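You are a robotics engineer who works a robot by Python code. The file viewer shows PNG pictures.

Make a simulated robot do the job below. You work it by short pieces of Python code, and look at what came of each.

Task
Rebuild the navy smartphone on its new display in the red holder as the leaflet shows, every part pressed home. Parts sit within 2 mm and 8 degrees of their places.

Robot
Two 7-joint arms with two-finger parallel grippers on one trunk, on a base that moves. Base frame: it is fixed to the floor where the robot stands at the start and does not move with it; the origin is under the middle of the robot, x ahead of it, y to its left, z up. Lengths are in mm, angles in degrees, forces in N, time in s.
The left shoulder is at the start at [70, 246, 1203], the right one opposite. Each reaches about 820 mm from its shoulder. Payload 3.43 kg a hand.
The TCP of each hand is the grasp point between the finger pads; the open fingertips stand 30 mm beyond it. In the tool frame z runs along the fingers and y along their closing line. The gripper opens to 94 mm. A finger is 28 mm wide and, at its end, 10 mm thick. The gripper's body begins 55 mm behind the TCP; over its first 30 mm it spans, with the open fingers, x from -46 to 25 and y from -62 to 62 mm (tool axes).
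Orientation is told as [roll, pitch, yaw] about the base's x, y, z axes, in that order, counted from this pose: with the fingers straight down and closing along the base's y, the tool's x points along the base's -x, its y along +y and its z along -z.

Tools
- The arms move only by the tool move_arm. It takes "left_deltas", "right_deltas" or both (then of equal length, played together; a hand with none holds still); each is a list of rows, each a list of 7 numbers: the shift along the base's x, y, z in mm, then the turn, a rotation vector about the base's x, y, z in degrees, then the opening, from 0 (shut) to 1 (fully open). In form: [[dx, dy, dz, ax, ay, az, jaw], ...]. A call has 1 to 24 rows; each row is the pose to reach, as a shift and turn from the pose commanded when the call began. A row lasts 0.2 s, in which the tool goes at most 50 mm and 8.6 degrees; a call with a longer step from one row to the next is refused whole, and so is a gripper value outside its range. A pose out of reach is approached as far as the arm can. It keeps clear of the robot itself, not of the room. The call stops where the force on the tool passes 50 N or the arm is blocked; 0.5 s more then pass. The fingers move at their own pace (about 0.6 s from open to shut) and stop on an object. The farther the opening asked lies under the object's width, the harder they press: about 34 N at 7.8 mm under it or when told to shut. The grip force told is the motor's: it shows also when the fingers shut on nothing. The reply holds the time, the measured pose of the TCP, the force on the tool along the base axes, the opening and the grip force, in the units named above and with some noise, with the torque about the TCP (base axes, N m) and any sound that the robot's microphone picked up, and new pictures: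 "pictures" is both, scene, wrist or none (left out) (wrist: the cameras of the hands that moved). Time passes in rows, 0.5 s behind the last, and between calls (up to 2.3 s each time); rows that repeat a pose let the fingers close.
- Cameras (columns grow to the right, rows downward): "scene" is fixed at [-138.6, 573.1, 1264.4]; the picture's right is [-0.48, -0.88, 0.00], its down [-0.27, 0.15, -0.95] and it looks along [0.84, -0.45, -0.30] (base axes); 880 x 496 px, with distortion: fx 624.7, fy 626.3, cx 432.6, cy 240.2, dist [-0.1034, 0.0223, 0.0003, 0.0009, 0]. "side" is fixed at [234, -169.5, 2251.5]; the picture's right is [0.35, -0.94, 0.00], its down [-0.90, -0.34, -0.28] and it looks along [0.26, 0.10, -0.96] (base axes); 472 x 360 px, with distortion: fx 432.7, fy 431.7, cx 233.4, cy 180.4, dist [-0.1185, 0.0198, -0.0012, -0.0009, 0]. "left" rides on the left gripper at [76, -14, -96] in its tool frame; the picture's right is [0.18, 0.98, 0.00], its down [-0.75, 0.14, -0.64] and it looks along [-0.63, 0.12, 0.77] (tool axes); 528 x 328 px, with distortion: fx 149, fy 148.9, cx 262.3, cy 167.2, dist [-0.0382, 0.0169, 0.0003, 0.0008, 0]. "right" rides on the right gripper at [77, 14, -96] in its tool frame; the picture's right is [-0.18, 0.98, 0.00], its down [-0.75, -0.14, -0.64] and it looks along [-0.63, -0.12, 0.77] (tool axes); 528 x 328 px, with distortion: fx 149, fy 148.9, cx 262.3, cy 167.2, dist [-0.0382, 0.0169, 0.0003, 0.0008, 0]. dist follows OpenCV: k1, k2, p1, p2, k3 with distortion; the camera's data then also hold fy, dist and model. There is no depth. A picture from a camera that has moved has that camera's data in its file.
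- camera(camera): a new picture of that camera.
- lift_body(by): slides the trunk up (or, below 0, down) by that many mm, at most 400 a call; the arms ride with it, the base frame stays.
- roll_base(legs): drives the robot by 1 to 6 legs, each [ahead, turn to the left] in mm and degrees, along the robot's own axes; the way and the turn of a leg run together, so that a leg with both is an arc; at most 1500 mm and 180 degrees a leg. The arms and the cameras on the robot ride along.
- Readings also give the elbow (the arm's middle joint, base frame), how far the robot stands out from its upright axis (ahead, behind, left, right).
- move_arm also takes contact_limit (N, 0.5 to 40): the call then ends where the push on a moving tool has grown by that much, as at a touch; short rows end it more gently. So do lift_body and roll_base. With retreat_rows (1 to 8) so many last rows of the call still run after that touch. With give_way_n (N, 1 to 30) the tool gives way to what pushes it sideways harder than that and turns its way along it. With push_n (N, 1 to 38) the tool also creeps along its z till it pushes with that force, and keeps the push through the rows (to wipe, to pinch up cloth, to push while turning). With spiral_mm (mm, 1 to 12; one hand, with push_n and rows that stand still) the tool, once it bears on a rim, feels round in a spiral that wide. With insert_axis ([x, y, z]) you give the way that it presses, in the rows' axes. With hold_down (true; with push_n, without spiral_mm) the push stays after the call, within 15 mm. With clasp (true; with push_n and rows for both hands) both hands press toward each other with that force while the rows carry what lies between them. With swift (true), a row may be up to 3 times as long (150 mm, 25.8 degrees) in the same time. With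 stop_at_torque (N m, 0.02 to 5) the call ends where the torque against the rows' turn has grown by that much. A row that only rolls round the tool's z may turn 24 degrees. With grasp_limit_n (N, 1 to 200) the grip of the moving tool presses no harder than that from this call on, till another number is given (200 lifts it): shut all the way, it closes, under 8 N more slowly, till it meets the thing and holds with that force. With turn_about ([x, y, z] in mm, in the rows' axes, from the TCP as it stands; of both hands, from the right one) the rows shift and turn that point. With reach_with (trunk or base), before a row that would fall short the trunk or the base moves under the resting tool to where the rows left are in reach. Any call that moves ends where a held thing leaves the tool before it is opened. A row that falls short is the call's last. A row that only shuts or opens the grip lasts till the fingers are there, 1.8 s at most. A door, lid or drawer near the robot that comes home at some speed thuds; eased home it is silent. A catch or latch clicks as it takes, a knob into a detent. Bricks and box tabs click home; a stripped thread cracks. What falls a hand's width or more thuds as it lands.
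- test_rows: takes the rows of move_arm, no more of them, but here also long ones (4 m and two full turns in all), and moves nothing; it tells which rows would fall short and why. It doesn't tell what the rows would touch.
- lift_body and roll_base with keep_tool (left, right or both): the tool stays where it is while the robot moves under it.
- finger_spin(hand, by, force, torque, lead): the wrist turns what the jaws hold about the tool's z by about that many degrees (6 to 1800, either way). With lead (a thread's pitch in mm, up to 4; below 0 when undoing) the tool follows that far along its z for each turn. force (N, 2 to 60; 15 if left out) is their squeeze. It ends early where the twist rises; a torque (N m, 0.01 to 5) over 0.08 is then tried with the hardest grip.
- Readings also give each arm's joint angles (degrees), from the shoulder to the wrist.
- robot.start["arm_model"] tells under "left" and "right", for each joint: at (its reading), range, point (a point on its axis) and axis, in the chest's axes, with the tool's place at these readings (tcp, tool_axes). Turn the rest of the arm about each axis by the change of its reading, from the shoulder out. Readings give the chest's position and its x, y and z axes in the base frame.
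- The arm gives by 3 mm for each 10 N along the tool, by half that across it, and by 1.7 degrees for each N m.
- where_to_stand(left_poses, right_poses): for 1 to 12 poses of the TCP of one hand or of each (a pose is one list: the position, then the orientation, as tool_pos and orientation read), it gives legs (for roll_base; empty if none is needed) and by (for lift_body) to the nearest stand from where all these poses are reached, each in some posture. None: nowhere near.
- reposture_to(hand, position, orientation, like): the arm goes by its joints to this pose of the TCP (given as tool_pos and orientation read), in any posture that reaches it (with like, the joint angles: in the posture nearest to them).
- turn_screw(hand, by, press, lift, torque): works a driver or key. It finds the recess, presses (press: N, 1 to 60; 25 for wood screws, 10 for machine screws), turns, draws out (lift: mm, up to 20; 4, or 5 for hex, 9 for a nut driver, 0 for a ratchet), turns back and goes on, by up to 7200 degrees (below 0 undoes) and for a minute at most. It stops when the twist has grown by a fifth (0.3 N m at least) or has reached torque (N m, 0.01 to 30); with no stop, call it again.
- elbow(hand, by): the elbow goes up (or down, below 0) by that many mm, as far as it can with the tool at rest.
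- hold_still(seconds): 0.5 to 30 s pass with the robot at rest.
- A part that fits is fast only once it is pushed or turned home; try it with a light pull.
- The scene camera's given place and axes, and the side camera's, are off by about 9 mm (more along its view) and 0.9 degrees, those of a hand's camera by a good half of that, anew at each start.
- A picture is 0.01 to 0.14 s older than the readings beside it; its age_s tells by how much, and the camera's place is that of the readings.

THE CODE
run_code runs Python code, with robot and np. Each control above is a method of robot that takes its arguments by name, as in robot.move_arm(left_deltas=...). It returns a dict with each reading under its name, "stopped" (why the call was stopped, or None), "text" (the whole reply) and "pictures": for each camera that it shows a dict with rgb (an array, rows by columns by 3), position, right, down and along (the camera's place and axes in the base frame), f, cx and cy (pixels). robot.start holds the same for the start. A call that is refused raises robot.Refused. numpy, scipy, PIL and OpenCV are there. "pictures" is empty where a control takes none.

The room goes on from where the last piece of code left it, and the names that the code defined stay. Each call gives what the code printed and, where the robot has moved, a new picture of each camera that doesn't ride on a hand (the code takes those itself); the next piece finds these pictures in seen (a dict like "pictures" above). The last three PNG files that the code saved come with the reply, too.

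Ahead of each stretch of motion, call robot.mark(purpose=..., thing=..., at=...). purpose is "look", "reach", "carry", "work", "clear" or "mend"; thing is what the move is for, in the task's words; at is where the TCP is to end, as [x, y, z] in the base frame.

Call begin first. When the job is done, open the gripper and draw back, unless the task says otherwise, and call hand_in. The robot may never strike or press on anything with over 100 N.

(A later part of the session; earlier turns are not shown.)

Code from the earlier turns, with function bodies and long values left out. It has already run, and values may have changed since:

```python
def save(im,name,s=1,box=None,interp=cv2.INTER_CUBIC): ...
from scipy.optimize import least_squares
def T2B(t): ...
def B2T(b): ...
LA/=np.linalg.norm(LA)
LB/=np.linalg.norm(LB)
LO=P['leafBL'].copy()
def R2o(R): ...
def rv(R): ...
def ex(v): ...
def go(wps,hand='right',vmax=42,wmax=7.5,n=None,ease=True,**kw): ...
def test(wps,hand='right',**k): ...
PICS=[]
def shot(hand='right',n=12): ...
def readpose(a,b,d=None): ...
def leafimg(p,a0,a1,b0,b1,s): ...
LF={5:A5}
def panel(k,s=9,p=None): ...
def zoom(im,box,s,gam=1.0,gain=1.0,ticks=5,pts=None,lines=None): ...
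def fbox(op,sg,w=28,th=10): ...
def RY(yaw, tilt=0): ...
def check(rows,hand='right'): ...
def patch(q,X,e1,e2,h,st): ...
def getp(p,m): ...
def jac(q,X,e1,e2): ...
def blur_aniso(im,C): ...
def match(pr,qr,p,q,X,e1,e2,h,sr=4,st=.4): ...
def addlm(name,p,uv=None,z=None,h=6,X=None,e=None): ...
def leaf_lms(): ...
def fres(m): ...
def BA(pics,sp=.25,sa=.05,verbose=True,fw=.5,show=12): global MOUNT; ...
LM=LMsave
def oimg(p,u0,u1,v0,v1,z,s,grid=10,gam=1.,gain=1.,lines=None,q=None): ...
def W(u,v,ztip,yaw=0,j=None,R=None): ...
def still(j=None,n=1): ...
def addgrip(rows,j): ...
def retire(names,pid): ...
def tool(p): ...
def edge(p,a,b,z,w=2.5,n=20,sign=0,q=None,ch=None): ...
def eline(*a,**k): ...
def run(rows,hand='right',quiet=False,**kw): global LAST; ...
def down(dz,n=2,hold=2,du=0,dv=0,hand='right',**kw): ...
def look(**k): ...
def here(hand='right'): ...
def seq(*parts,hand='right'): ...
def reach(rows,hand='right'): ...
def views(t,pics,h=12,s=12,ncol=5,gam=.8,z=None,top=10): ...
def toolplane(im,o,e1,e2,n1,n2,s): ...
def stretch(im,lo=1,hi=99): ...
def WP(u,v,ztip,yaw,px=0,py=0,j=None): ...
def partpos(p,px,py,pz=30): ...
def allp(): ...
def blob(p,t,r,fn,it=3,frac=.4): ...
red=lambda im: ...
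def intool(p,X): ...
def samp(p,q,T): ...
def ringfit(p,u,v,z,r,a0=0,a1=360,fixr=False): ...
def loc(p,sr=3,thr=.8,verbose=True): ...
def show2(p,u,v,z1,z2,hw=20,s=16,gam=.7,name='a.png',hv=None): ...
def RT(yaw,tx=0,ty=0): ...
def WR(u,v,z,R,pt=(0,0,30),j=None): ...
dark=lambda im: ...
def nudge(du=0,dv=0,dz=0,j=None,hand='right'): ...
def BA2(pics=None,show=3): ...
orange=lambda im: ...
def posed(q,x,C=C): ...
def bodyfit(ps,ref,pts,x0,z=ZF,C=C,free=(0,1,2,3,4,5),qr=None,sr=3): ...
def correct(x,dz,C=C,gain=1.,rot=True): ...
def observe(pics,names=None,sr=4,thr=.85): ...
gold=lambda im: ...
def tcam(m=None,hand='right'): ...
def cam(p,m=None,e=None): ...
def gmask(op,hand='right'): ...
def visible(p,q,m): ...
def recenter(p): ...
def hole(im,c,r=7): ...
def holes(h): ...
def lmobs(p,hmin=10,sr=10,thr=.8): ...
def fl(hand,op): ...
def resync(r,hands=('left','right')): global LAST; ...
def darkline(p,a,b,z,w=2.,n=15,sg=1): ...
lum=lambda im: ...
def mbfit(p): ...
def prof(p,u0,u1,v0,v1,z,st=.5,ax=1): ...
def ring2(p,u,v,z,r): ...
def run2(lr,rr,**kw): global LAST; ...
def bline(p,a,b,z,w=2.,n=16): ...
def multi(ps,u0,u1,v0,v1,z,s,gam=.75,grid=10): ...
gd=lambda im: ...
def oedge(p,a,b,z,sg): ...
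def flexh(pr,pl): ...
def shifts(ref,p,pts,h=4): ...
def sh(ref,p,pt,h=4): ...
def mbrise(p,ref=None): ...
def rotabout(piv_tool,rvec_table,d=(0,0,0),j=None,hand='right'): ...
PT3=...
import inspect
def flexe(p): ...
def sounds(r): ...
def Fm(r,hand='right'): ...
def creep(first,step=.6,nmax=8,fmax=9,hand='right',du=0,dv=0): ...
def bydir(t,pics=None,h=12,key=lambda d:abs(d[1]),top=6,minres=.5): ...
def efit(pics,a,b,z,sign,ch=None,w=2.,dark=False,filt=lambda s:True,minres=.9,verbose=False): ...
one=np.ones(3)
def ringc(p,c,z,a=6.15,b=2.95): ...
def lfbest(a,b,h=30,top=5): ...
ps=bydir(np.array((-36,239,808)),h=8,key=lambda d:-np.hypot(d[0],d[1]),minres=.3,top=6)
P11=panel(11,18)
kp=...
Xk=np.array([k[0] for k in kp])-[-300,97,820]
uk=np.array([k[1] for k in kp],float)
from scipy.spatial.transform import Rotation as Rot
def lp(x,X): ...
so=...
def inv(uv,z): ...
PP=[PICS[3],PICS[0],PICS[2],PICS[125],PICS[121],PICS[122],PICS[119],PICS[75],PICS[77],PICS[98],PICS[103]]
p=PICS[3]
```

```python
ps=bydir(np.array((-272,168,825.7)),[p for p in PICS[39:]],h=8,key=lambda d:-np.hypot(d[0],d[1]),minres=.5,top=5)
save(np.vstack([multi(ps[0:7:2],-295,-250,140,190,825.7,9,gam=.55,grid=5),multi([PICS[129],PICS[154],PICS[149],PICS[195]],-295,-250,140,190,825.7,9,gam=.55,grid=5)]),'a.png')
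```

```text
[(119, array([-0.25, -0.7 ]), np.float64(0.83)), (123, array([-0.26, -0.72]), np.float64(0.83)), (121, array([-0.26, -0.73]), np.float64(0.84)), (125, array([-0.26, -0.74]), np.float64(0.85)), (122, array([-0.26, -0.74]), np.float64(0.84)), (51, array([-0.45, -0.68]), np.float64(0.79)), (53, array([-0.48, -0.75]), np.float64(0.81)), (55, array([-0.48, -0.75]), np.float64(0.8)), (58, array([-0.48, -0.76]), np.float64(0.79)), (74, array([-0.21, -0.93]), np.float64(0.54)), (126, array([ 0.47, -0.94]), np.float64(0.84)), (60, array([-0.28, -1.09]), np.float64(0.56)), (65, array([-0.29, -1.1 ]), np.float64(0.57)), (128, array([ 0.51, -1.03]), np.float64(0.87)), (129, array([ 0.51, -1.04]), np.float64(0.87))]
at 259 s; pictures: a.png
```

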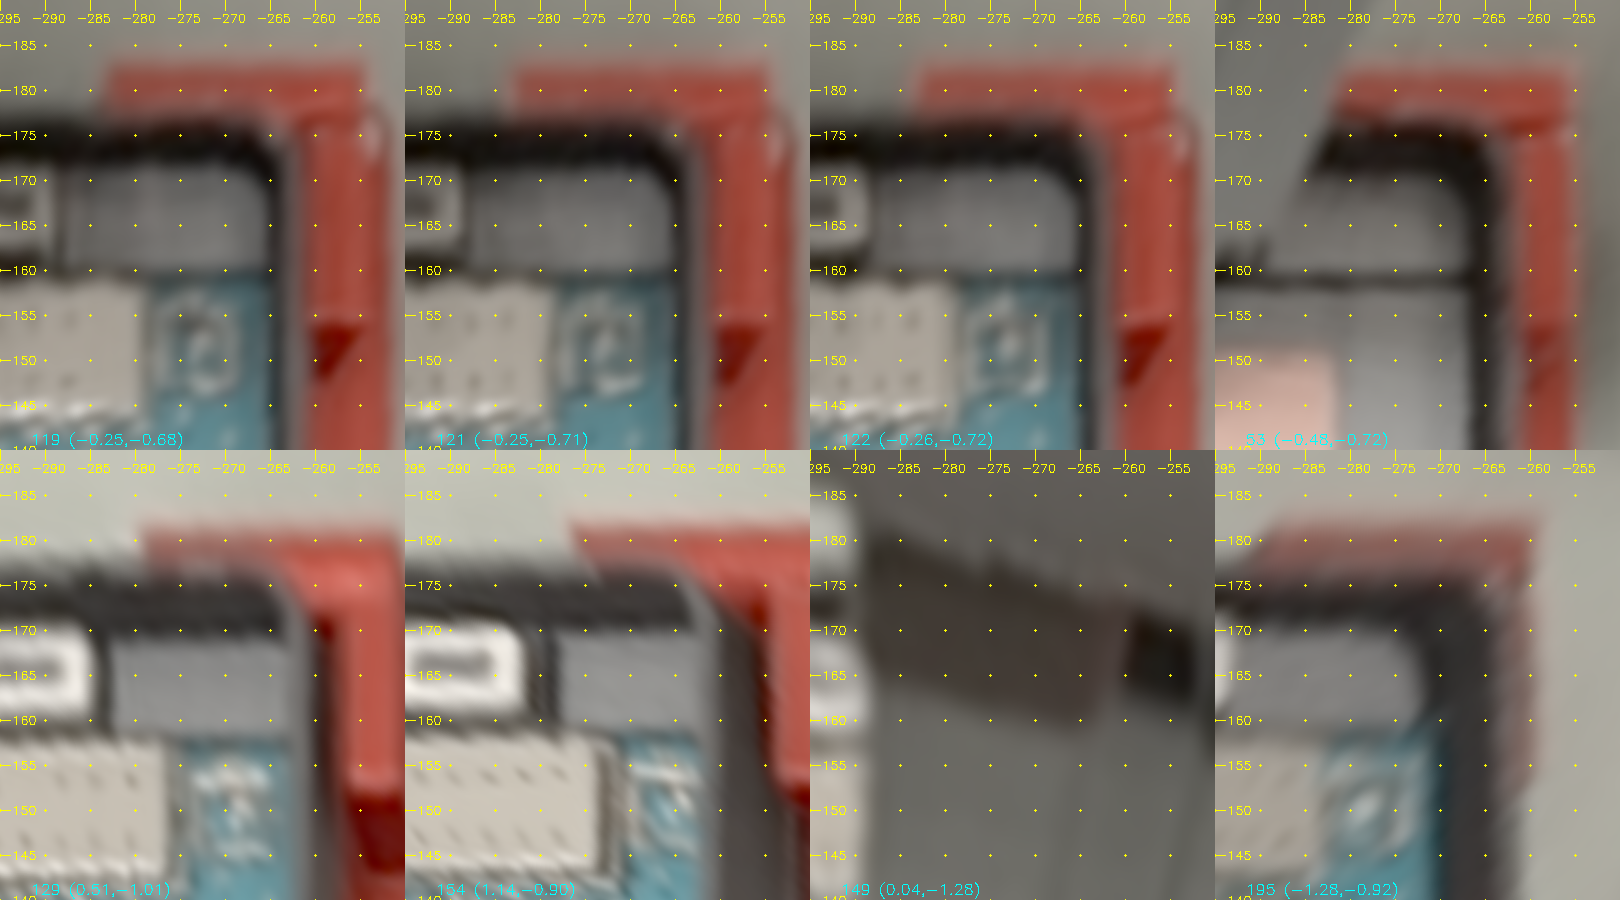

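```python
robot.mark(purpose='reach',thing='top cover',at=[float(x) for x in W(-189.7,244,805.6,0.3)[0]])
rows=seq(([nudge(0,0.7,11)],dict(n=1)),([W(-280,80,842,0.2,20),W(-198,228,836,0.1,56),W(-189.7,244,822,0.1,56)],dict(n=7)),([W(-189.7,244,810.3,0.1,56)],dict(n=1)))
if reach(rows):
    r=run(rows,'right')
    retire(['lab','fring'],210)
    pr=look();pl=loc(shot('left'),sr=3)
    shifts(PICS[152],pl,PT3,5);flexe(pl)
    print(B2T(r['right_elbow']))
    save(multi([pr],-230,-150,205,275,808.3,10,gam=.6),'a.png')
    save(multi([pl],-345,-255,10,180,822.5,6),'b.png')
```

```text
9 every row is in reach
t261.4 tip [-189.65  244.28  811.  ] err [0.   0.28 0.7 ] rot [-0.09 -0.03  0.4 ] F [-0.09 -0.6  -0.5 ] Tq [0.03 0.01 0.01] op 55.7 gf 0.1 stop None []
pic 211 n 22 tip [-189.51  244.36  810.49] vs cmd [0.13 0.35 0.19] yaw 0.57 res 0.04
pic 212 n 37 tip [-490.2   109.22  848.35] vs cmd [-0.42 -0.88 -1.65] yaw -0.01 res 0.06
152 212 mot:[-0.3   0.26](0.99) battNL:[-0.03  0.2 ](0.99) battNR:[-0.1   0.11](0.99) battFL:[-0.03  0.12](0.97) battFR:[0.05 0.06](0.97) tab:[0.06 0.18](0.99) fc:[-0.02  0.32](0.99) ear:[-0.19  0.18](0.95) camS:[-0.06  0.29](0.97) camB:[-0.    0.41](0.99) shd:[0.32 0.22](0.57) shdR:[-1.46 -0.13](0.40) coaxF:[-0.18 -0.  ](0.99)
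212 67: -310.57(0.08) -297.79(0.04) | 77: -310.54(0.02) -297.72(0.06) | 107: -310.35(0.07) -297.66(0.06) | 113: -310.17(0.04) -297.64(0.06) | 121: -310.07(0.13) -297.67(0.09)
[-178.67  -13.03 1245.9 ]
at 261 s; pictures: scene, side, a.png, b.png
```

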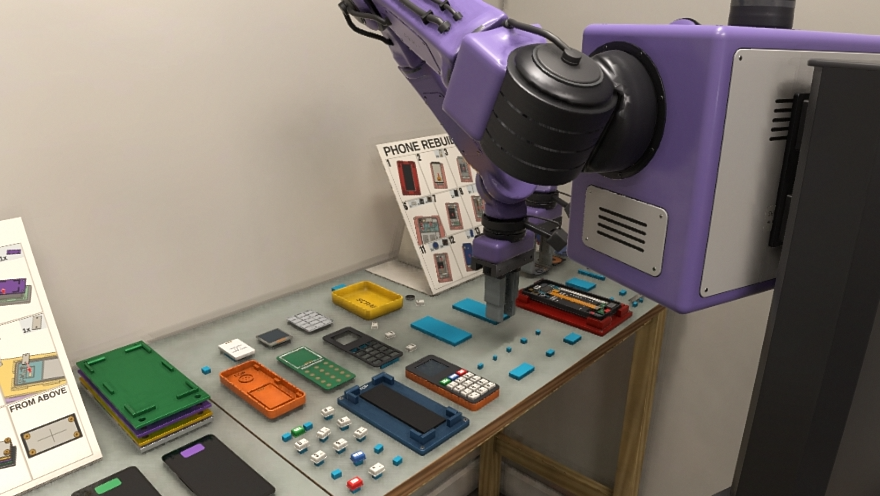

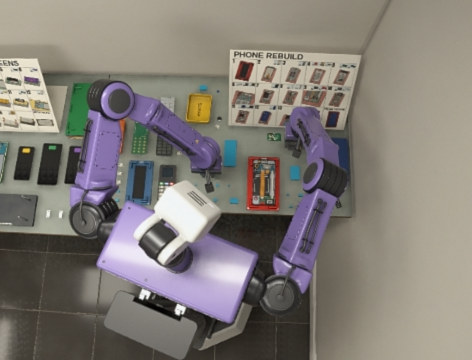

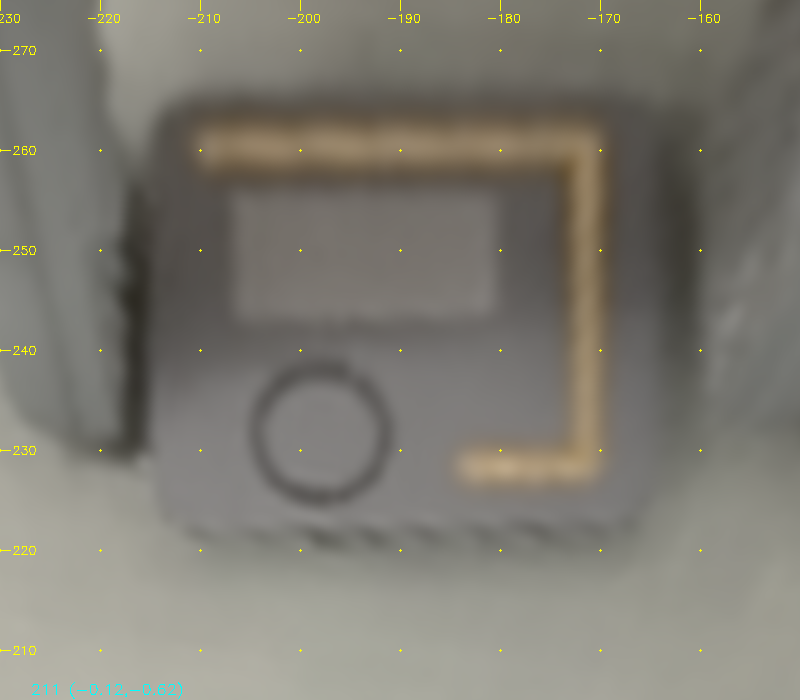

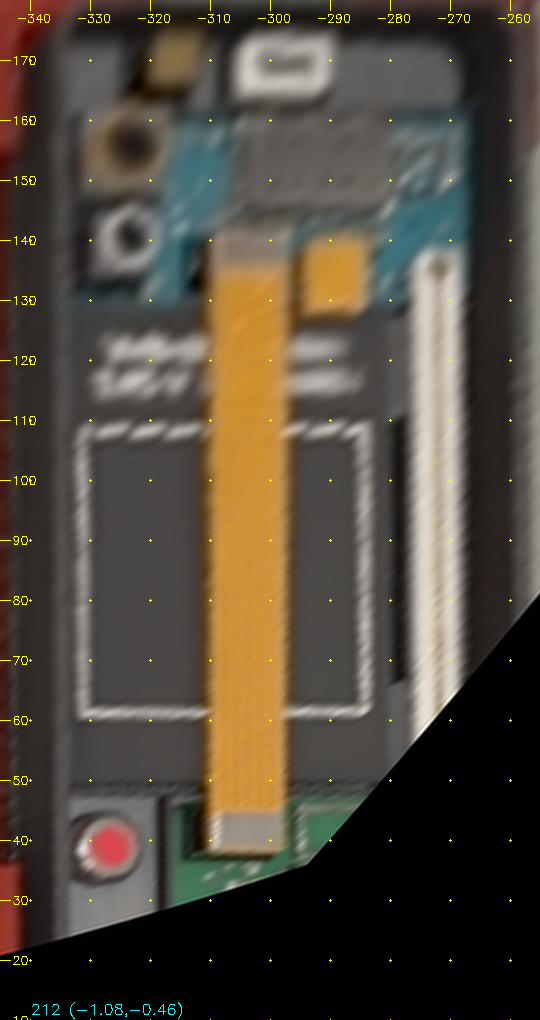

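```python
def covc(p,c,z):
    """top cover from gold line, label and ring, c = guess of centre"""
    u,v=c;gb=np.array([1,0,-1.])
    def gl(a,b):
        a=np.array(a);b=np.array(b);d=(b-a)/np.linalg.norm(b-a);n=np.array([d[1],-d[0]])
        e1=eline(p,a-n*1.2,b-n*1.2,z,w=2,sign=1,ch=gb);e2=eline(p,a+n*1.2,b+n*1.2,z,w=2,sign=-1,ch=gb);return (e1[0]+e2[0])/2,(e1[1]+e2[1])/2
    R=gl((u+17.8,v-12),(u+17.8,v+12));T=gl((u+14,v+15.8),(u-17,v+15.8));B=gl((u+15,v-16.2),(u+8,v-16.2))
    print('goldR',R,'goldT',T,'goldB',B)
    return np.array([R[0][0]-17.8,(T[0][1]+B[0][1])/2+.2,z])
p=PICS[211]
print(covc(p,(-189.3,244.4),808.5))
print([eline(p,a,b,808.3,w=2.) for a,b in(((-164.2,228),(-164.2,240)),((-214.6,228),(-214.6,240)),((-175,265.9),(-205,265.9)),((-175,222.5),(-205,222.5)))])
print([eline(p,a,b,808.3,w=2.,sign=s) for a,b,s in[((-206.6,245),(-206.6,253),1),((-180.4,245),(-180.4,253),-1),((-185,243),(-204,243),1),((-185,255.4),(-204,255.4),-1)]])
save(np.hstack([multi([p],-320,-250,125,190,820.5,10,gam=.6,grid=5),multi([p],-320,-250,125,190,825.7,10,gam=.6,grid=5)]),'a.png')
shifts(PICS[125],p,PT3,5)
```

```text
goldR (array([-171.37,  244.4 ]), np.float64(0.20500000000000002)) goldT (array([-190.8 ,  260.23]), np.float64(0.125)) goldB (array([-177.8 ,  228.28]), np.float64(0.67))
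[-189.17  244.45  808.5 ]
[(array([-164.42,  234.  ]), np.float64(-1.93), np.float64(0.09)), (array([-215.21,  234.  ]), np.float64(-3.91), np.float64(0.34)), (array([-190.  ,  266.15]), np.float64(0.54), np.float64(0.13)), (array([-190.  ,  222.71]), np.float64(-1.46), np.float64(0.66))]
[(array([-206.53,  249.  ]), np.float64(0.79), np.float64(0.06)), (array([-180.45,  249.  ]), np.float64(-0.24), np.float64(0.06)), (array([-194.5,  243.2]), np.float64(0.56), np.float64(0.11)), (array([-194.5,  255.7]), np.float64(0.24), np.float64(0.09))]
125 211 mot:- battNL:- battNR:- battFL:- battFR:- tab:- fc:[0.15 0.08](0.58) ear:[0.25 0.29](0.95) camS:- camB:- shd:- shdR:- coaxF:-
at 261 s; pictures: a.png
```

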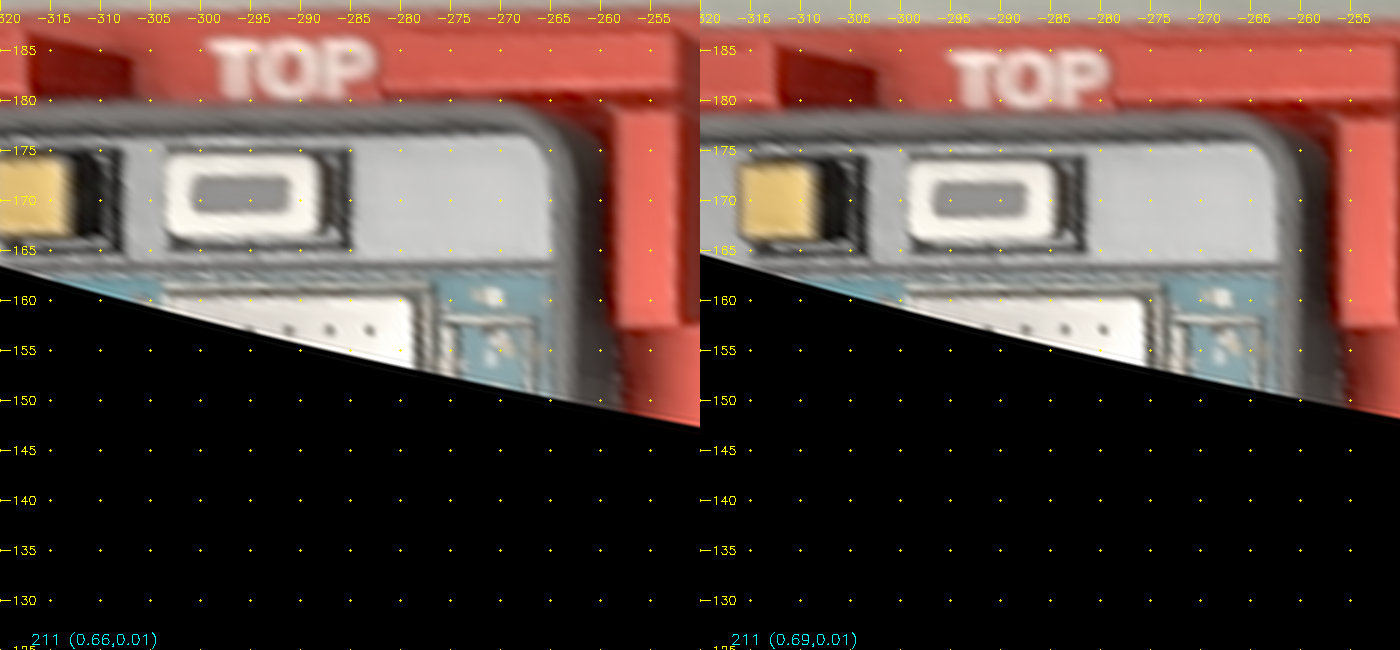

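```python
rows=seq(([nudge(-.15,0,-4.8,53.5)],dict(n=2)),('grip',44))
r=run(rows,'right',grasp_limit_n=12)
pr=look();c=covc(pr,(-189.3,244.4),808.5);tc=intool(pr,T2B(c-[.3,0,0]));print(c,tc)
save(multi([pr],-230,-150,205,275,808.3,10,gam=.6),'a.png')
```

```text
t263.0 tip [-189.58  243.57  806.4 ] err [ 0.22 -0.48  0.9 ] rot [-0.06 -0.13  0.5 ] F [-0.04  0.54  0.  ] Tq [-0.02  0.01 -0.04] op 50.4 gf 10.0 stop None []
pic 213 n 22 tip [-189.51  244.36  805.8 ] vs cmd [0.26 0.33 0.3 ] yaw 0.62 res 0.05
goldR (array([-171.22,  244.4 ]), np.float64(0.315)) goldT (array([-190.8 ,  260.49]), np.float64(0.025)) goldB (array([-177.8 ,  228.56]), np.float64(-1.135))
[-189.02  244.72  808.5 ] [-0.36 -0.2  27.3 ]
at 263 s; pictures: scene, side, a.png
```

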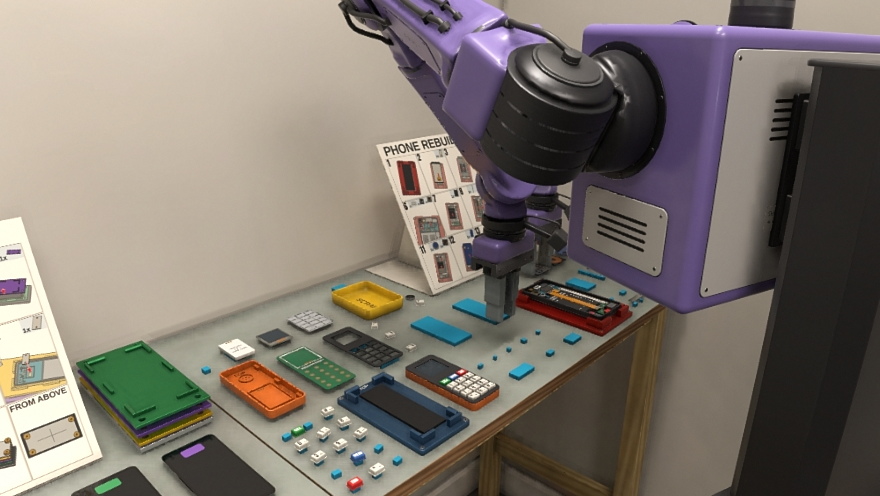

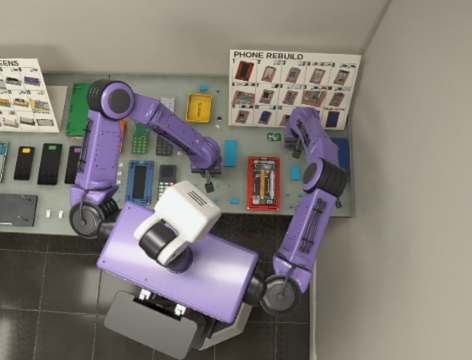

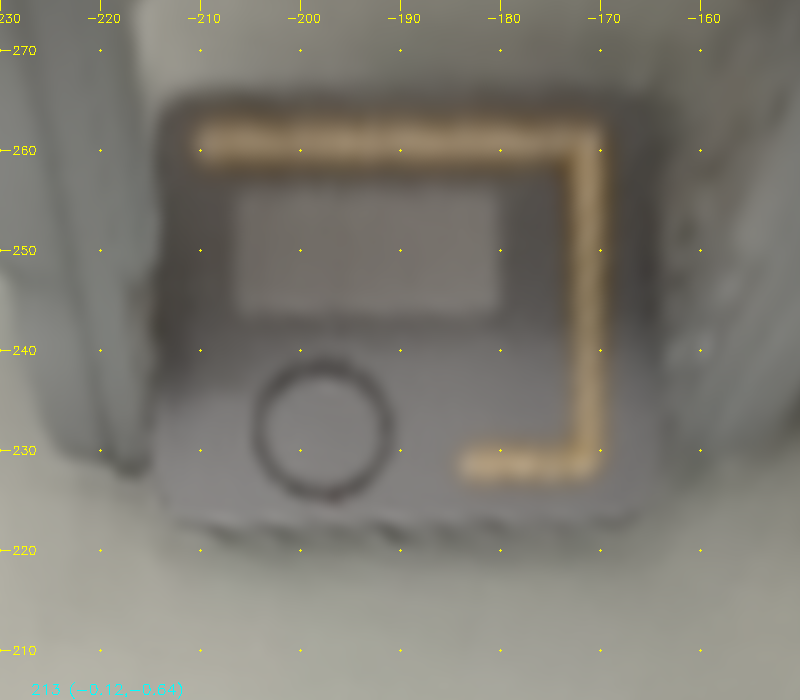

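```python
tc=np.array([-.25,-.25,27.3])
robot.mark(purpose='carry',thing='top cover',at=[float(x) for x in WP(-288.6,154.1,825.8,0,*tc[:2])[0]])
rows=seq(([nudge(0,0,14)],dict(n=1)),([W(-205,230,838,0.0),WP(-282,160,838,-0.1,*tc[:2]),WP(-288.2,154.1,833,-0.1,*tc[:2])],dict(n=5)),([WP(-288.2,154.1,827.8,-0.1,*tc[:2])],dict(n=1)))
if reach(rows):
    r=run(rows,'right')
    retire(['mShd','mEar'],213)
    pr=look();x=partpos(pr,*tc);print(x,covc(pr,x[:2]+[.3,0],x[2]))
    pl=loc(shot('left'),sr=3)
    save(np.hstack([multi([pr],-330,-250,110,190,x[2],10,gam=.6),multi([pl],-330,-250,110,190,x[2],10,gam=.6)]),'a.png')
```

```text
7 every row is in reach
t265.0 tip [-288.14  153.91  828.  ] err [0.2  0.06 0.2 ] rot [-0.19 -0.06  0.2 ] F [ 0.28  0.22 -0.9 ] Tq [ 0.03  0.01 -0.03] op 50.4 gf 9.6 stop None []
pic 214 n 3 tip [-288.87  153.2   827.5 ] vs cmd [-0.52 -0.66 -0.3 ] yaw 0.06 res 0.03
goldR (array([-270.58,  153.45]), np.float64(-0.22)) goldT (array([-289.83,  169.31]), np.float64(-0.8)) goldB (array([-276.83,  137.3 ]), np.float64(-1.43))
[-288.63  153.45  830.2 ] [-288.38  153.5   830.2 ]
pic 215 n 37 tip [-490.03  109.3   848.27] vs cmd [-0.24 -0.77 -1.73] yaw -0.00 res 0.07
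at 265 s; pictures: scene, side, a.png
```

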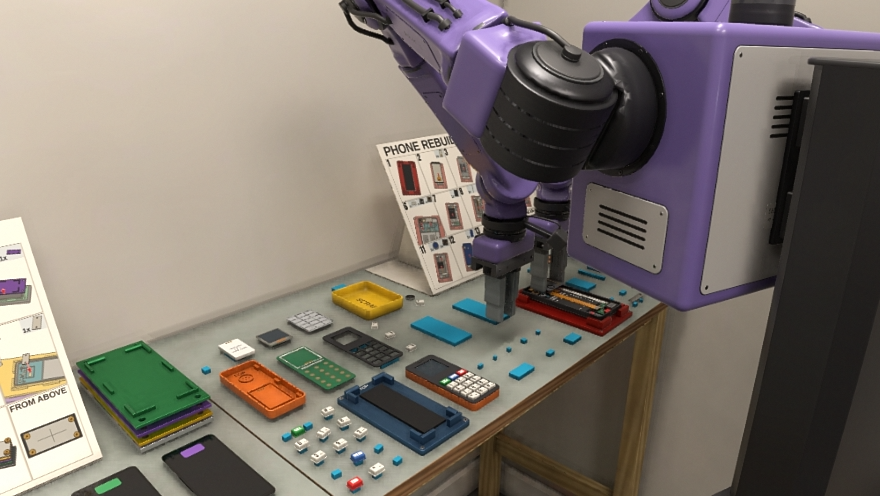

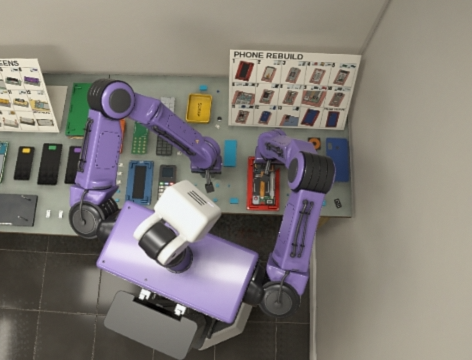

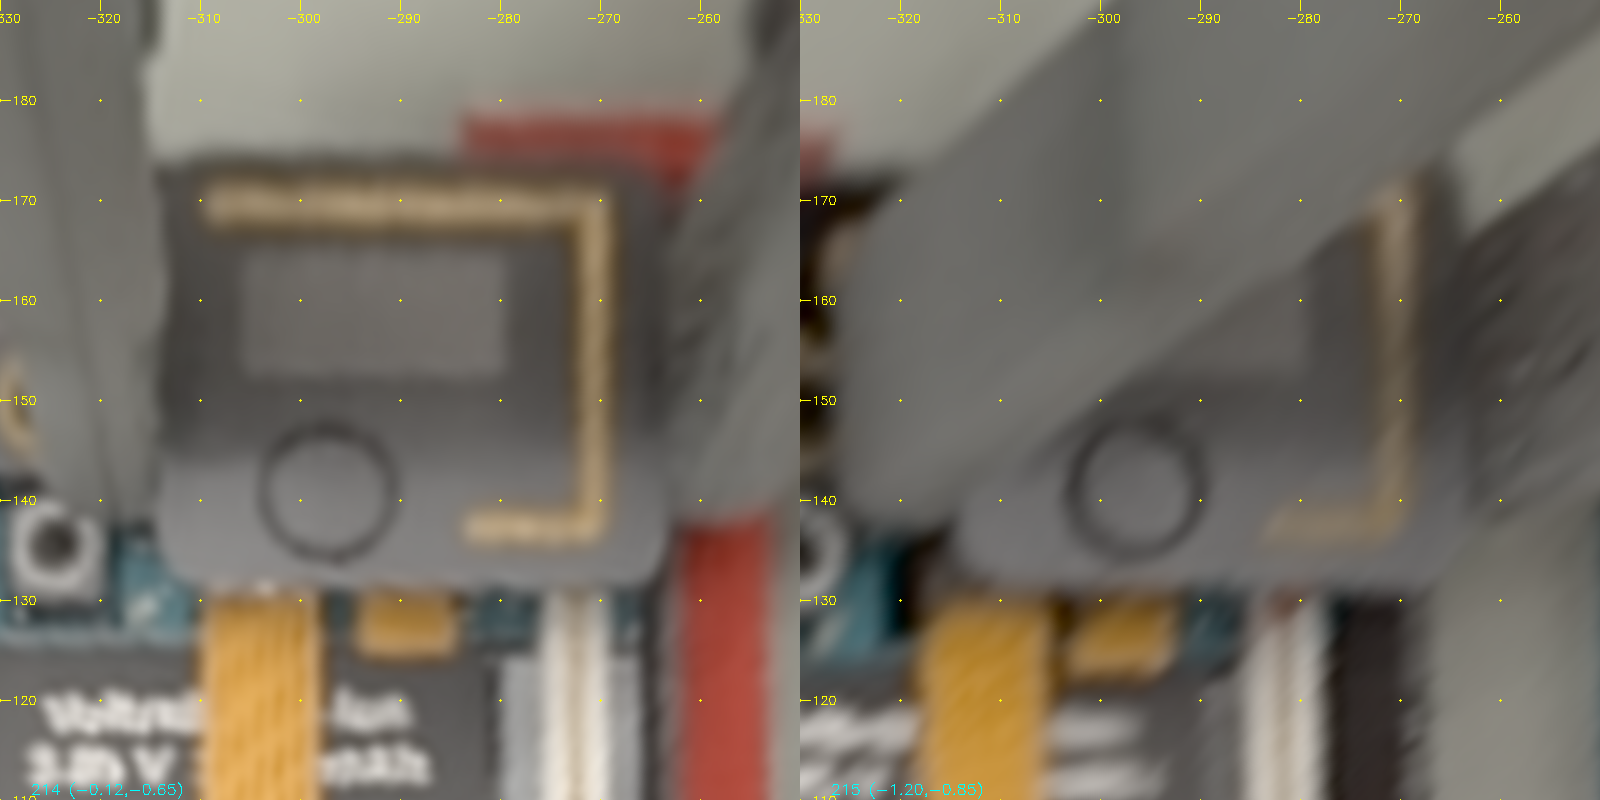

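```python
PT4={'camS':(-325.7,138,824.8),'txt':(-322,117,822.3),'txt2':(-291,117,822.3),'battFL':(-331,108,822.3),'battFR':(-283.5,108,822.3),'battNL':(-330.5,61,822.3),'battNR':(-283,61,822.3),'railT':(-270.2,111.7,819.2),'postFR':(-282,184,821)}
for i in (171,125,119,190,192): shifts(PICS[i],PICS[214],PT4,4)
print(PICS[214]['used'])
```

```text
171 214 camS:- txt:[-0.09 -0.09](0.98) txt2:- battFL:[-0.06 -0.08](0.99) battFR:[ 0.01 -0.14](0.99) battNL:[-0.09 -0.06](0.98) battNR:[-0.08 -0.16](0.98) railT:- postFR:[1.07 2.17](0.45)
125 214 camS:- txt:[0.64 2.12](0.54) txt2:[-1.19  2.09](0.43) battFL:- battFR:- battNL:- battNR:- railT:- postFR:[-1.03  0.95](0.72)
119 214 camS:- txt:[0.59 2.08](0.53) txt2:[-1.19  1.97](0.42) battFL:- battFR:- battNL:- battNR:- railT:- postFR:[-0.44  0.6 ](0.75)
190 214 camS:- txt:[-0.99 -0.03](0.89) txt2:- battFL:[-0.49  0.27](0.83) battFR:[-0.74  0.65](0.84) battNL:- battNR:[-0.35  0.15](0.94) railT:- postFR:-
192 214 camS:- txt:[-0.92  0.09](0.91) txt2:- battFL:[-0.54  0.18](0.87) battFR:- battNL:- battNR:[-0.34  0.08](0.93) railT:- postFR:-
['brk', 'blk1', 'blk2']
at 265 s; pictures: none, as the robot has not moved
```

```python
for n in('txt','battFL','battFR','battNL','battNR'):
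    addlm('b_'+n,PICS[171],X=T2B(PT4[n]),h=4.5);LM['b_'+n]['fix']=True
r=run(seq(([rotabout((0,0,30),(0,0,.45),d=(0,.45,-1.7))],dict(n=2))),'right')
pr=look();x=partpos(pr,*tc);print(x,covc(pr,x[:2]+[.3,0],x[2]))
```

```text
t265.9 tip [-287.7   153.34  826.6 ] err [ 0.65 -0.96  0.5 ] rot [-0.19 -0.06  0.25] F [0.47 0.16 0.9 ] Tq [-0.01  0.01  0.03] op 50.4 gf 9.9 stop None []
pic 216 n 7 tip [-288.04  154.28  826.  ] vs cmd [ 0.33 -0.01 -0.1 ] yaw 0.61 res 0.05
goldR (array([-269.74,  154.53]), np.float64(0.305)) goldT (array([-289.  ,  170.38]), np.float64(-0.385)) goldB (array([-276.  ,  138.51]), np.float64(-0.7849999999999999))
[-287.8   154.53  828.7 ] [-287.54  154.64  828.7 ]
at 266 s; pictures: scene, side
```

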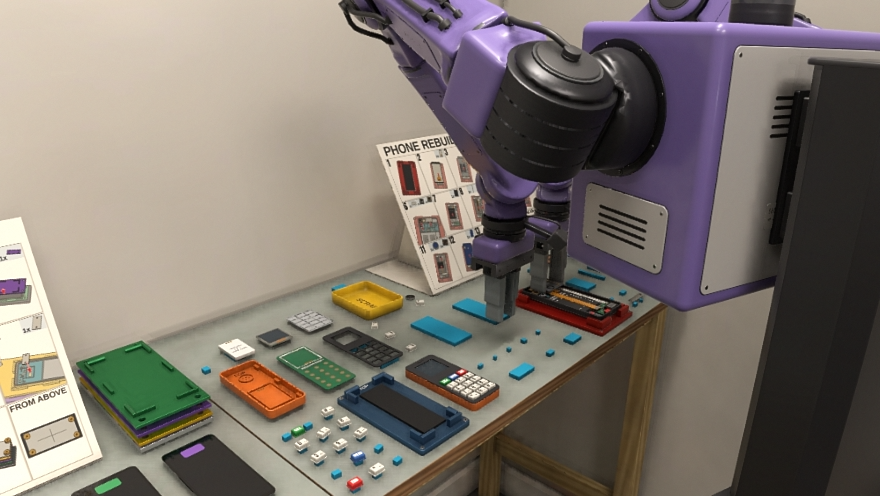

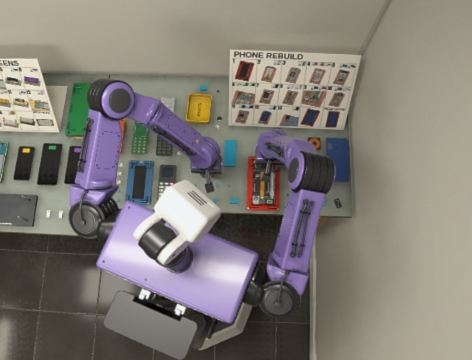

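```python
r=run(seq(([nudge(-.2,-.05,-.05)],dict(n=1))),'right')
pr=look();x=partpos(pr,*tc);print(x,covc(pr,x[:2]+[.3,0],x[2]))
```

```text
t266.1 tip [-287.7   153.34  826.7 ] err [ 0.85 -0.91  0.65] rot [-0.19 -0.06  0.25] F [-0.45  0.88 -0.4 ] Tq [-0.04 -0.03 -0.03] op 50.4 gf 10.1 stop None []
pic 217 n 7 tip [-288.01  154.27  826.05] vs cmd [0.56 0.03 0.  ] yaw 0.59 res 0.06
goldR (array([-269.72,  154.53]), np.float64(0.375)) goldT (array([-288.97,  170.37]), np.float64(-0.39999999999999997)) goldB (array([-275.97,  138.5 ]), np.float64(-0.8099999999999999))
[-287.77  154.53  828.75] [-287.52  154.63  828.75]
at 266 s; pictures: scene, side
```

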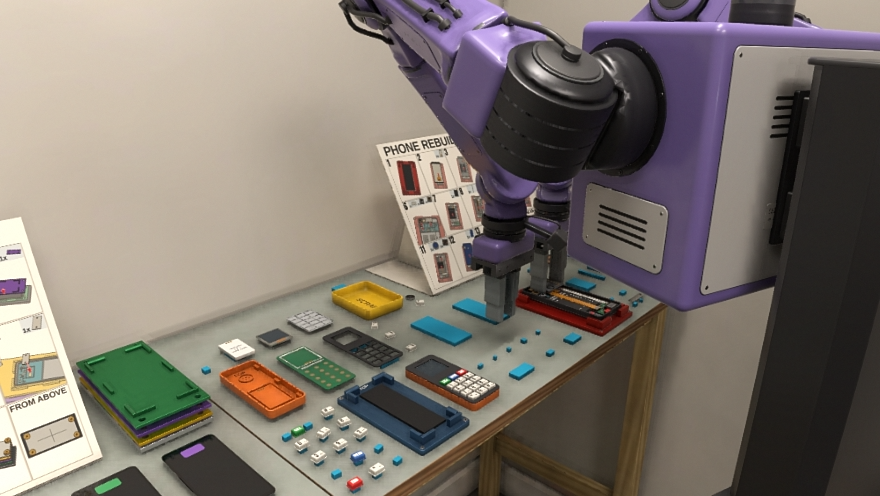

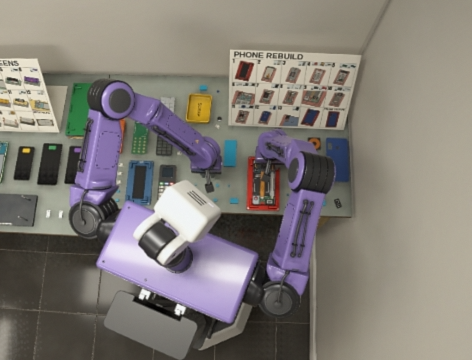

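```python
r=run(seq(([nudge(-.3,-.2,0)],dict(n=1)),('hold',1)),'right')
pr=look();x=partpos(pr,*tc);print(x,covc(pr,x[:2]+[.3,0],x[2]))
```

```text
t266.7 tip [-288.84  154.34  826.3 ] err [0.   0.29 0.25] rot [-0.19 -0.06  0.25] F [-0.41 -0.29 -0.9 ] Tq [ 0.01 -0.01 -0.01] op 50.4 gf 9.3 stop None []
pic 218 n 7 tip [-289.32  154.51  825.79] vs cmd [-0.45  0.51 -0.26] yaw 0.58 res 0.04
goldR (array([-271.02,  154.77]), np.float64(0.385)) goldT (array([-290.28,  170.6 ]), np.float64(-0.37)) goldB (array([-277.28,  138.75]), np.float64(-0.855))
[-289.08  154.77  828.49] [-288.82  154.87  828.49]
at 267 s; pictures: scene, side
```

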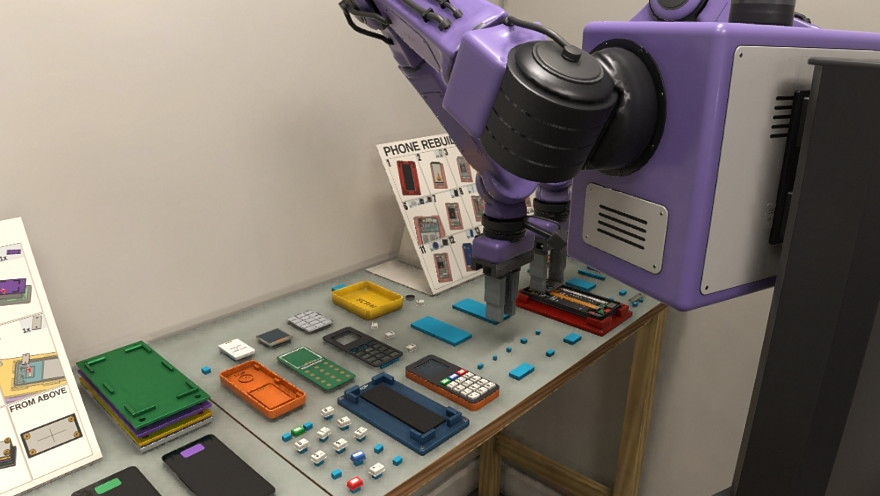

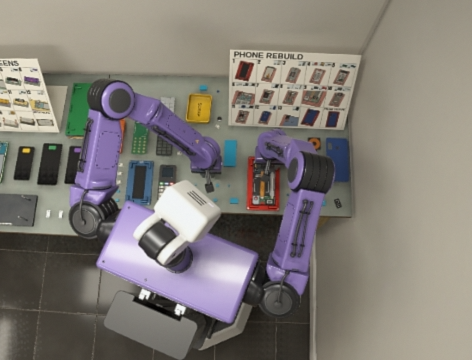

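```python
r=run(seq(([nudge(1.2,1.4,1.0)],dict(n=1)),([nudge(.55,.5,0)],dict(n=1)),('hold',1)),'right')
pr=look();x=partpos(pr,*tc);print(x,covc(pr,x[:2]+[.3,0],x[2]))
print([eline(pr,a,b,x[2]-.2,w=2.) for a,b in(((-290,x[1]+21.5),(-308,x[1]+21.5)),((-300,x[1]-22),(-308,x[1]-22)))])
```

```text
t267.5 tip [-287.2   155.18  826.9 ] err [1.09 0.63 0.85] rot [-0.19 -0.06  0.25] F [-0.1   0.03  0.3 ] Tq [ 0.03 -0.02 -0.02] op 50.4 gf 9.4 stop None []
pic 219 n 7 tip [-288.33  154.66  826.38] vs cmd [-0.02  0.12  0.33] yaw 0.59 res 0.05
goldR (array([-270.03,  154.91]), np.float64(0.38)) goldT (array([-289.29,  170.76]), np.float64(-0.375)) goldB (array([-276.29,  138.88]), np.float64(-0.8999999999999999))
[-288.09  154.91  829.08] [-287.83  155.02  829.08]
[(array([-299.  ,  176.44]), np.float64(0.01), np.float64(0.13)), (array([-304.  ,  131.82]), np.float64(1.46), np.float64(0.1))]
at 267 s; pictures: scene, side
```

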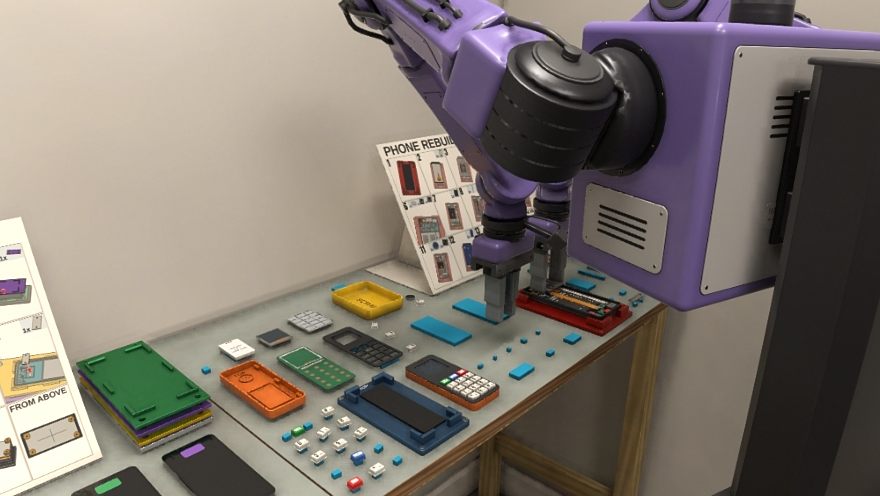

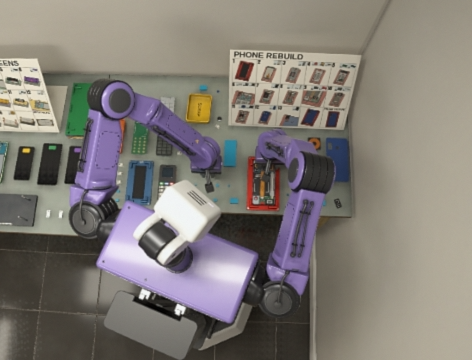

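```python
r=run(seq(([nudge(-.22,-.2,-.3)],dict(n=1))),'right')
pr=look();x=partpos(pr,*tc);print(x,covc(pr,x[:2]+[.3,0],x[2]))
if abs(x[0]+288.6)<.4 and abs(x[1]-.4-154.1)<.4:
    r=run(seq(('grip',55)),'right')
    pr=look();pl=loc(shot('left'),sr=3)
    for z in (824.5,825.5,826.5): print(covc(pr,(-288.3,154.5),z))
    save(np.hstack([multi([pr],-330,-250,110,190,825.5,10,gam=.6),multi([pl],-330,-250,110,190,825.5,10,gam=.6)]),'a.png')
```

```text
t268.0 tip [-289.28  153.38  827.6 ] err [-0.76 -1.02  1.85] rot [-0.16 -0.16  0.25] F [ 0.25 -0.19  1.1 ] Tq [ 0.   -0.02 -0.01] op 50.4 gf 9.7 stop None []
pic 220 n 7 tip [-288.57  154.03  826.32] vs cmd [-0.04 -0.35  0.57] yaw 0.56 res 0.08
goldR (array([-270.27,  154.28]), np.float64(0.33)) goldT (array([-289.53,  170.14]), np.float64(-0.385)) goldB (array([-276.53,  138.23]), np.float64(-0.78))
[-288.33  154.28  829.03] [-288.07  154.38  829.03]
t268.3 tip [-289.34  153.51  827.6 ] err [-0.83 -0.9   1.85] rot [-0.16 -0.16  0.25] F [ 0.13 -0.05 -0.13] Tq [-0.05 -0.   -0.01] op 55.5 gf 0.0 stop None []
pic 221 n 7 tip [-288.66  154.11  826.32] vs cmd [-0.13 -0.27  0.57] yaw 0.56 res 0.07
pic 222 n 39 tip [-490.19  109.24  848.43] vs cmd [-0.43 -0.8  -1.57] yaw -0.01 res 0.08
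goldR (array([-270.1,  154.5]), np.float64(0.465)) goldT (array([-289.8 ,  170.82]), np.float64(0.135)) goldB (array([-276.8 ,  138.77]), np.float64(-0.24))
[-287.9  155.   824.5]
goldR (array([-270.36,  154.5 ]), np.float64(0.485)) goldT (array([-289.8 ,  170.25]), np.float64(0.14500000000000002)) goldB (array([-276.8 ,  138.26]), np.float64(0.285))
[-288.16  154.46  825.5 ]
goldR (array([-270.62,  154.5 ]), np.float64(0.45)) goldT (array([-289.8 ,  169.66]), np.float64(0.125)) goldB (array([-276.8 ,  137.75]), np.float64(0.7))
[-288.42  153.91  826.5 ]
at 268 s; pictures: scene, side, a.png
```

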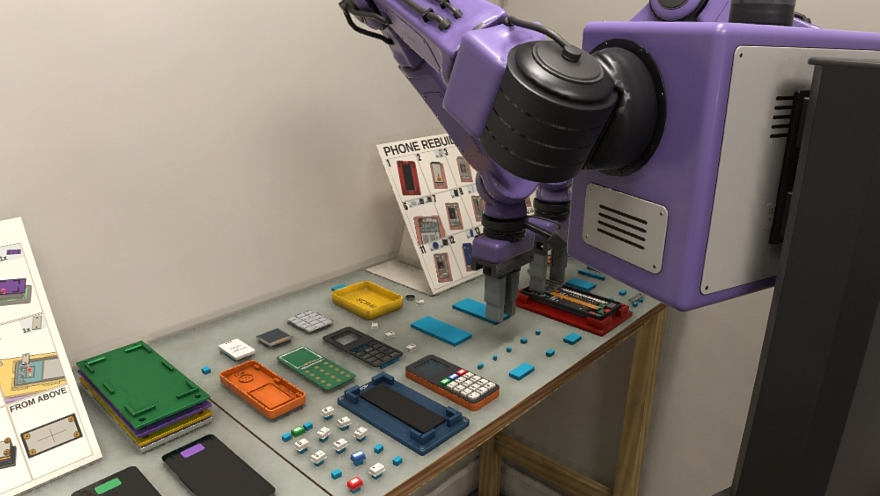

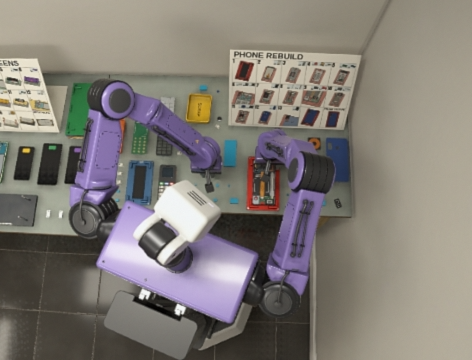

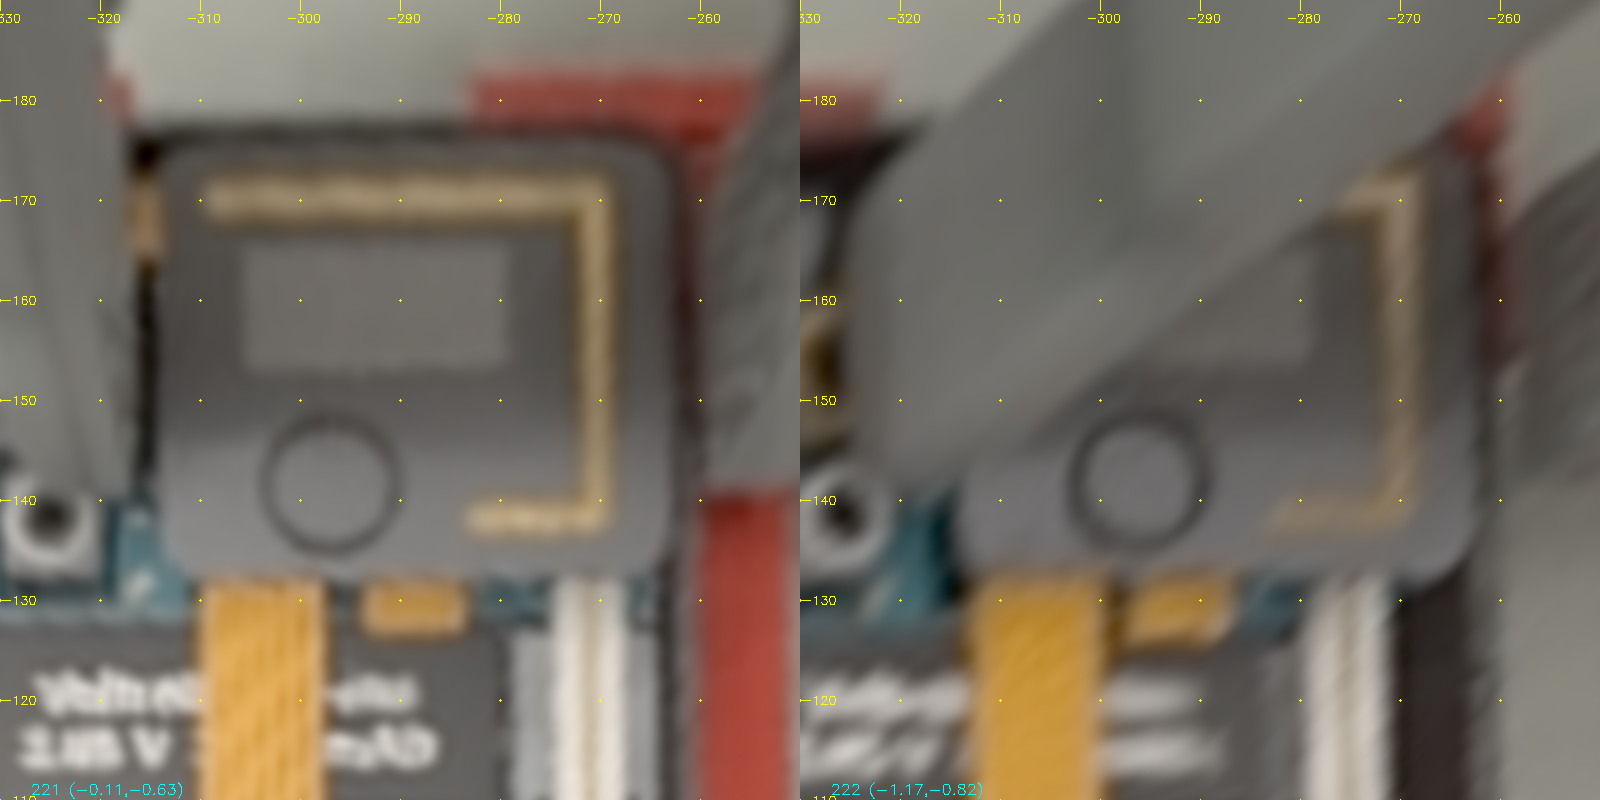

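```python
robot.mark(purpose='work',thing='top cover',at=[float(x) for x in W(-281.5,158,824.4,0.2)[0]])
rows=seq(([nudge(0,0,3.5,50)],dict(n=1)),([W(-281.5,158,829,0.2,0)],dict(n=2)),([W(-281.5,158,827.5,0.2,0)],dict(n=1)))
r=run(rows,'right',grasp_limit_n=200)
pr=look()
r=creep(4.0,.7,5,7.5)
pr=look();pl=loc(shot('left'),sr=3)
shifts(PICS[212],pl,PT3,5);flexe(pl)
save(np.hstack([multi([pr],-330,-250,110,190,824.5,10,gam=.6),multi([pl],-330,-250,110,190,824.5,10,gam=.6)]),'a.png')
```

```text
t269.4 tip [-282.54  157.56  826.7 ] err [-1.15 -0.45 -0.8 ] rot [-0.19 -0.06  0.4 ] F [ 0.03  0.1  -0.1 ] Tq [-0.04 -0.01  0.  ] op 0.0 gf 25.8 stop None []
pic 223 n 8 tip [-282.23  157.68  827.6 ] vs cmd [-0.82 -0.3   0.1 ] yaw 0.62 res 0.08
t270.3 tip [-282.98  157.49  825.  ] err [-1.59 -0.51  1.5 ] rot [-0.19 -0.06  0.4 ] F [-0.44 -0.07  4.1 ] Tq [-0.06  0.02  0.01] op 0.0 gf 25.4 stop None ['heard: snap']
pic 224 n 8 tip [-282.04  157.74  824.24] vs cmd [-0.66 -0.26  0.74] yaw 0.62 res 0.09
pic 225 n 40 tip [-490.36  109.03  848.46] vs cmd [-0.61 -1.03 -1.54] yaw -0.00 res 0.08
212 225 mot:[ 0.39 -0.05](0.99) battNL:[0.28 0.03](0.99) battNR:[0.45 0.03](0.99) battFL:[0.19 0.09](0.98) battFR:[0.47 0.01](0.99) tab:- fc:[-0.27  0.01](0.96) ear:- camS:[0.09 0.1 ](0.97) camB:[-0.   -0.17](0.98) shd:[ 1.91 -0.79](0.55) shdR:- coaxF:-
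225 67: -310.26(0.04) -297.40(0.06) | 77: -310.21(0.05) -297.36(0.06) | 107: -310.17(0.04) -297.44(0.11) | 113: -310.05(0.06) -297.41(0.06) | 121: -309.82(0.11) -297.48(0.09)
at 270 s; pictures: scene, side, a.png
```

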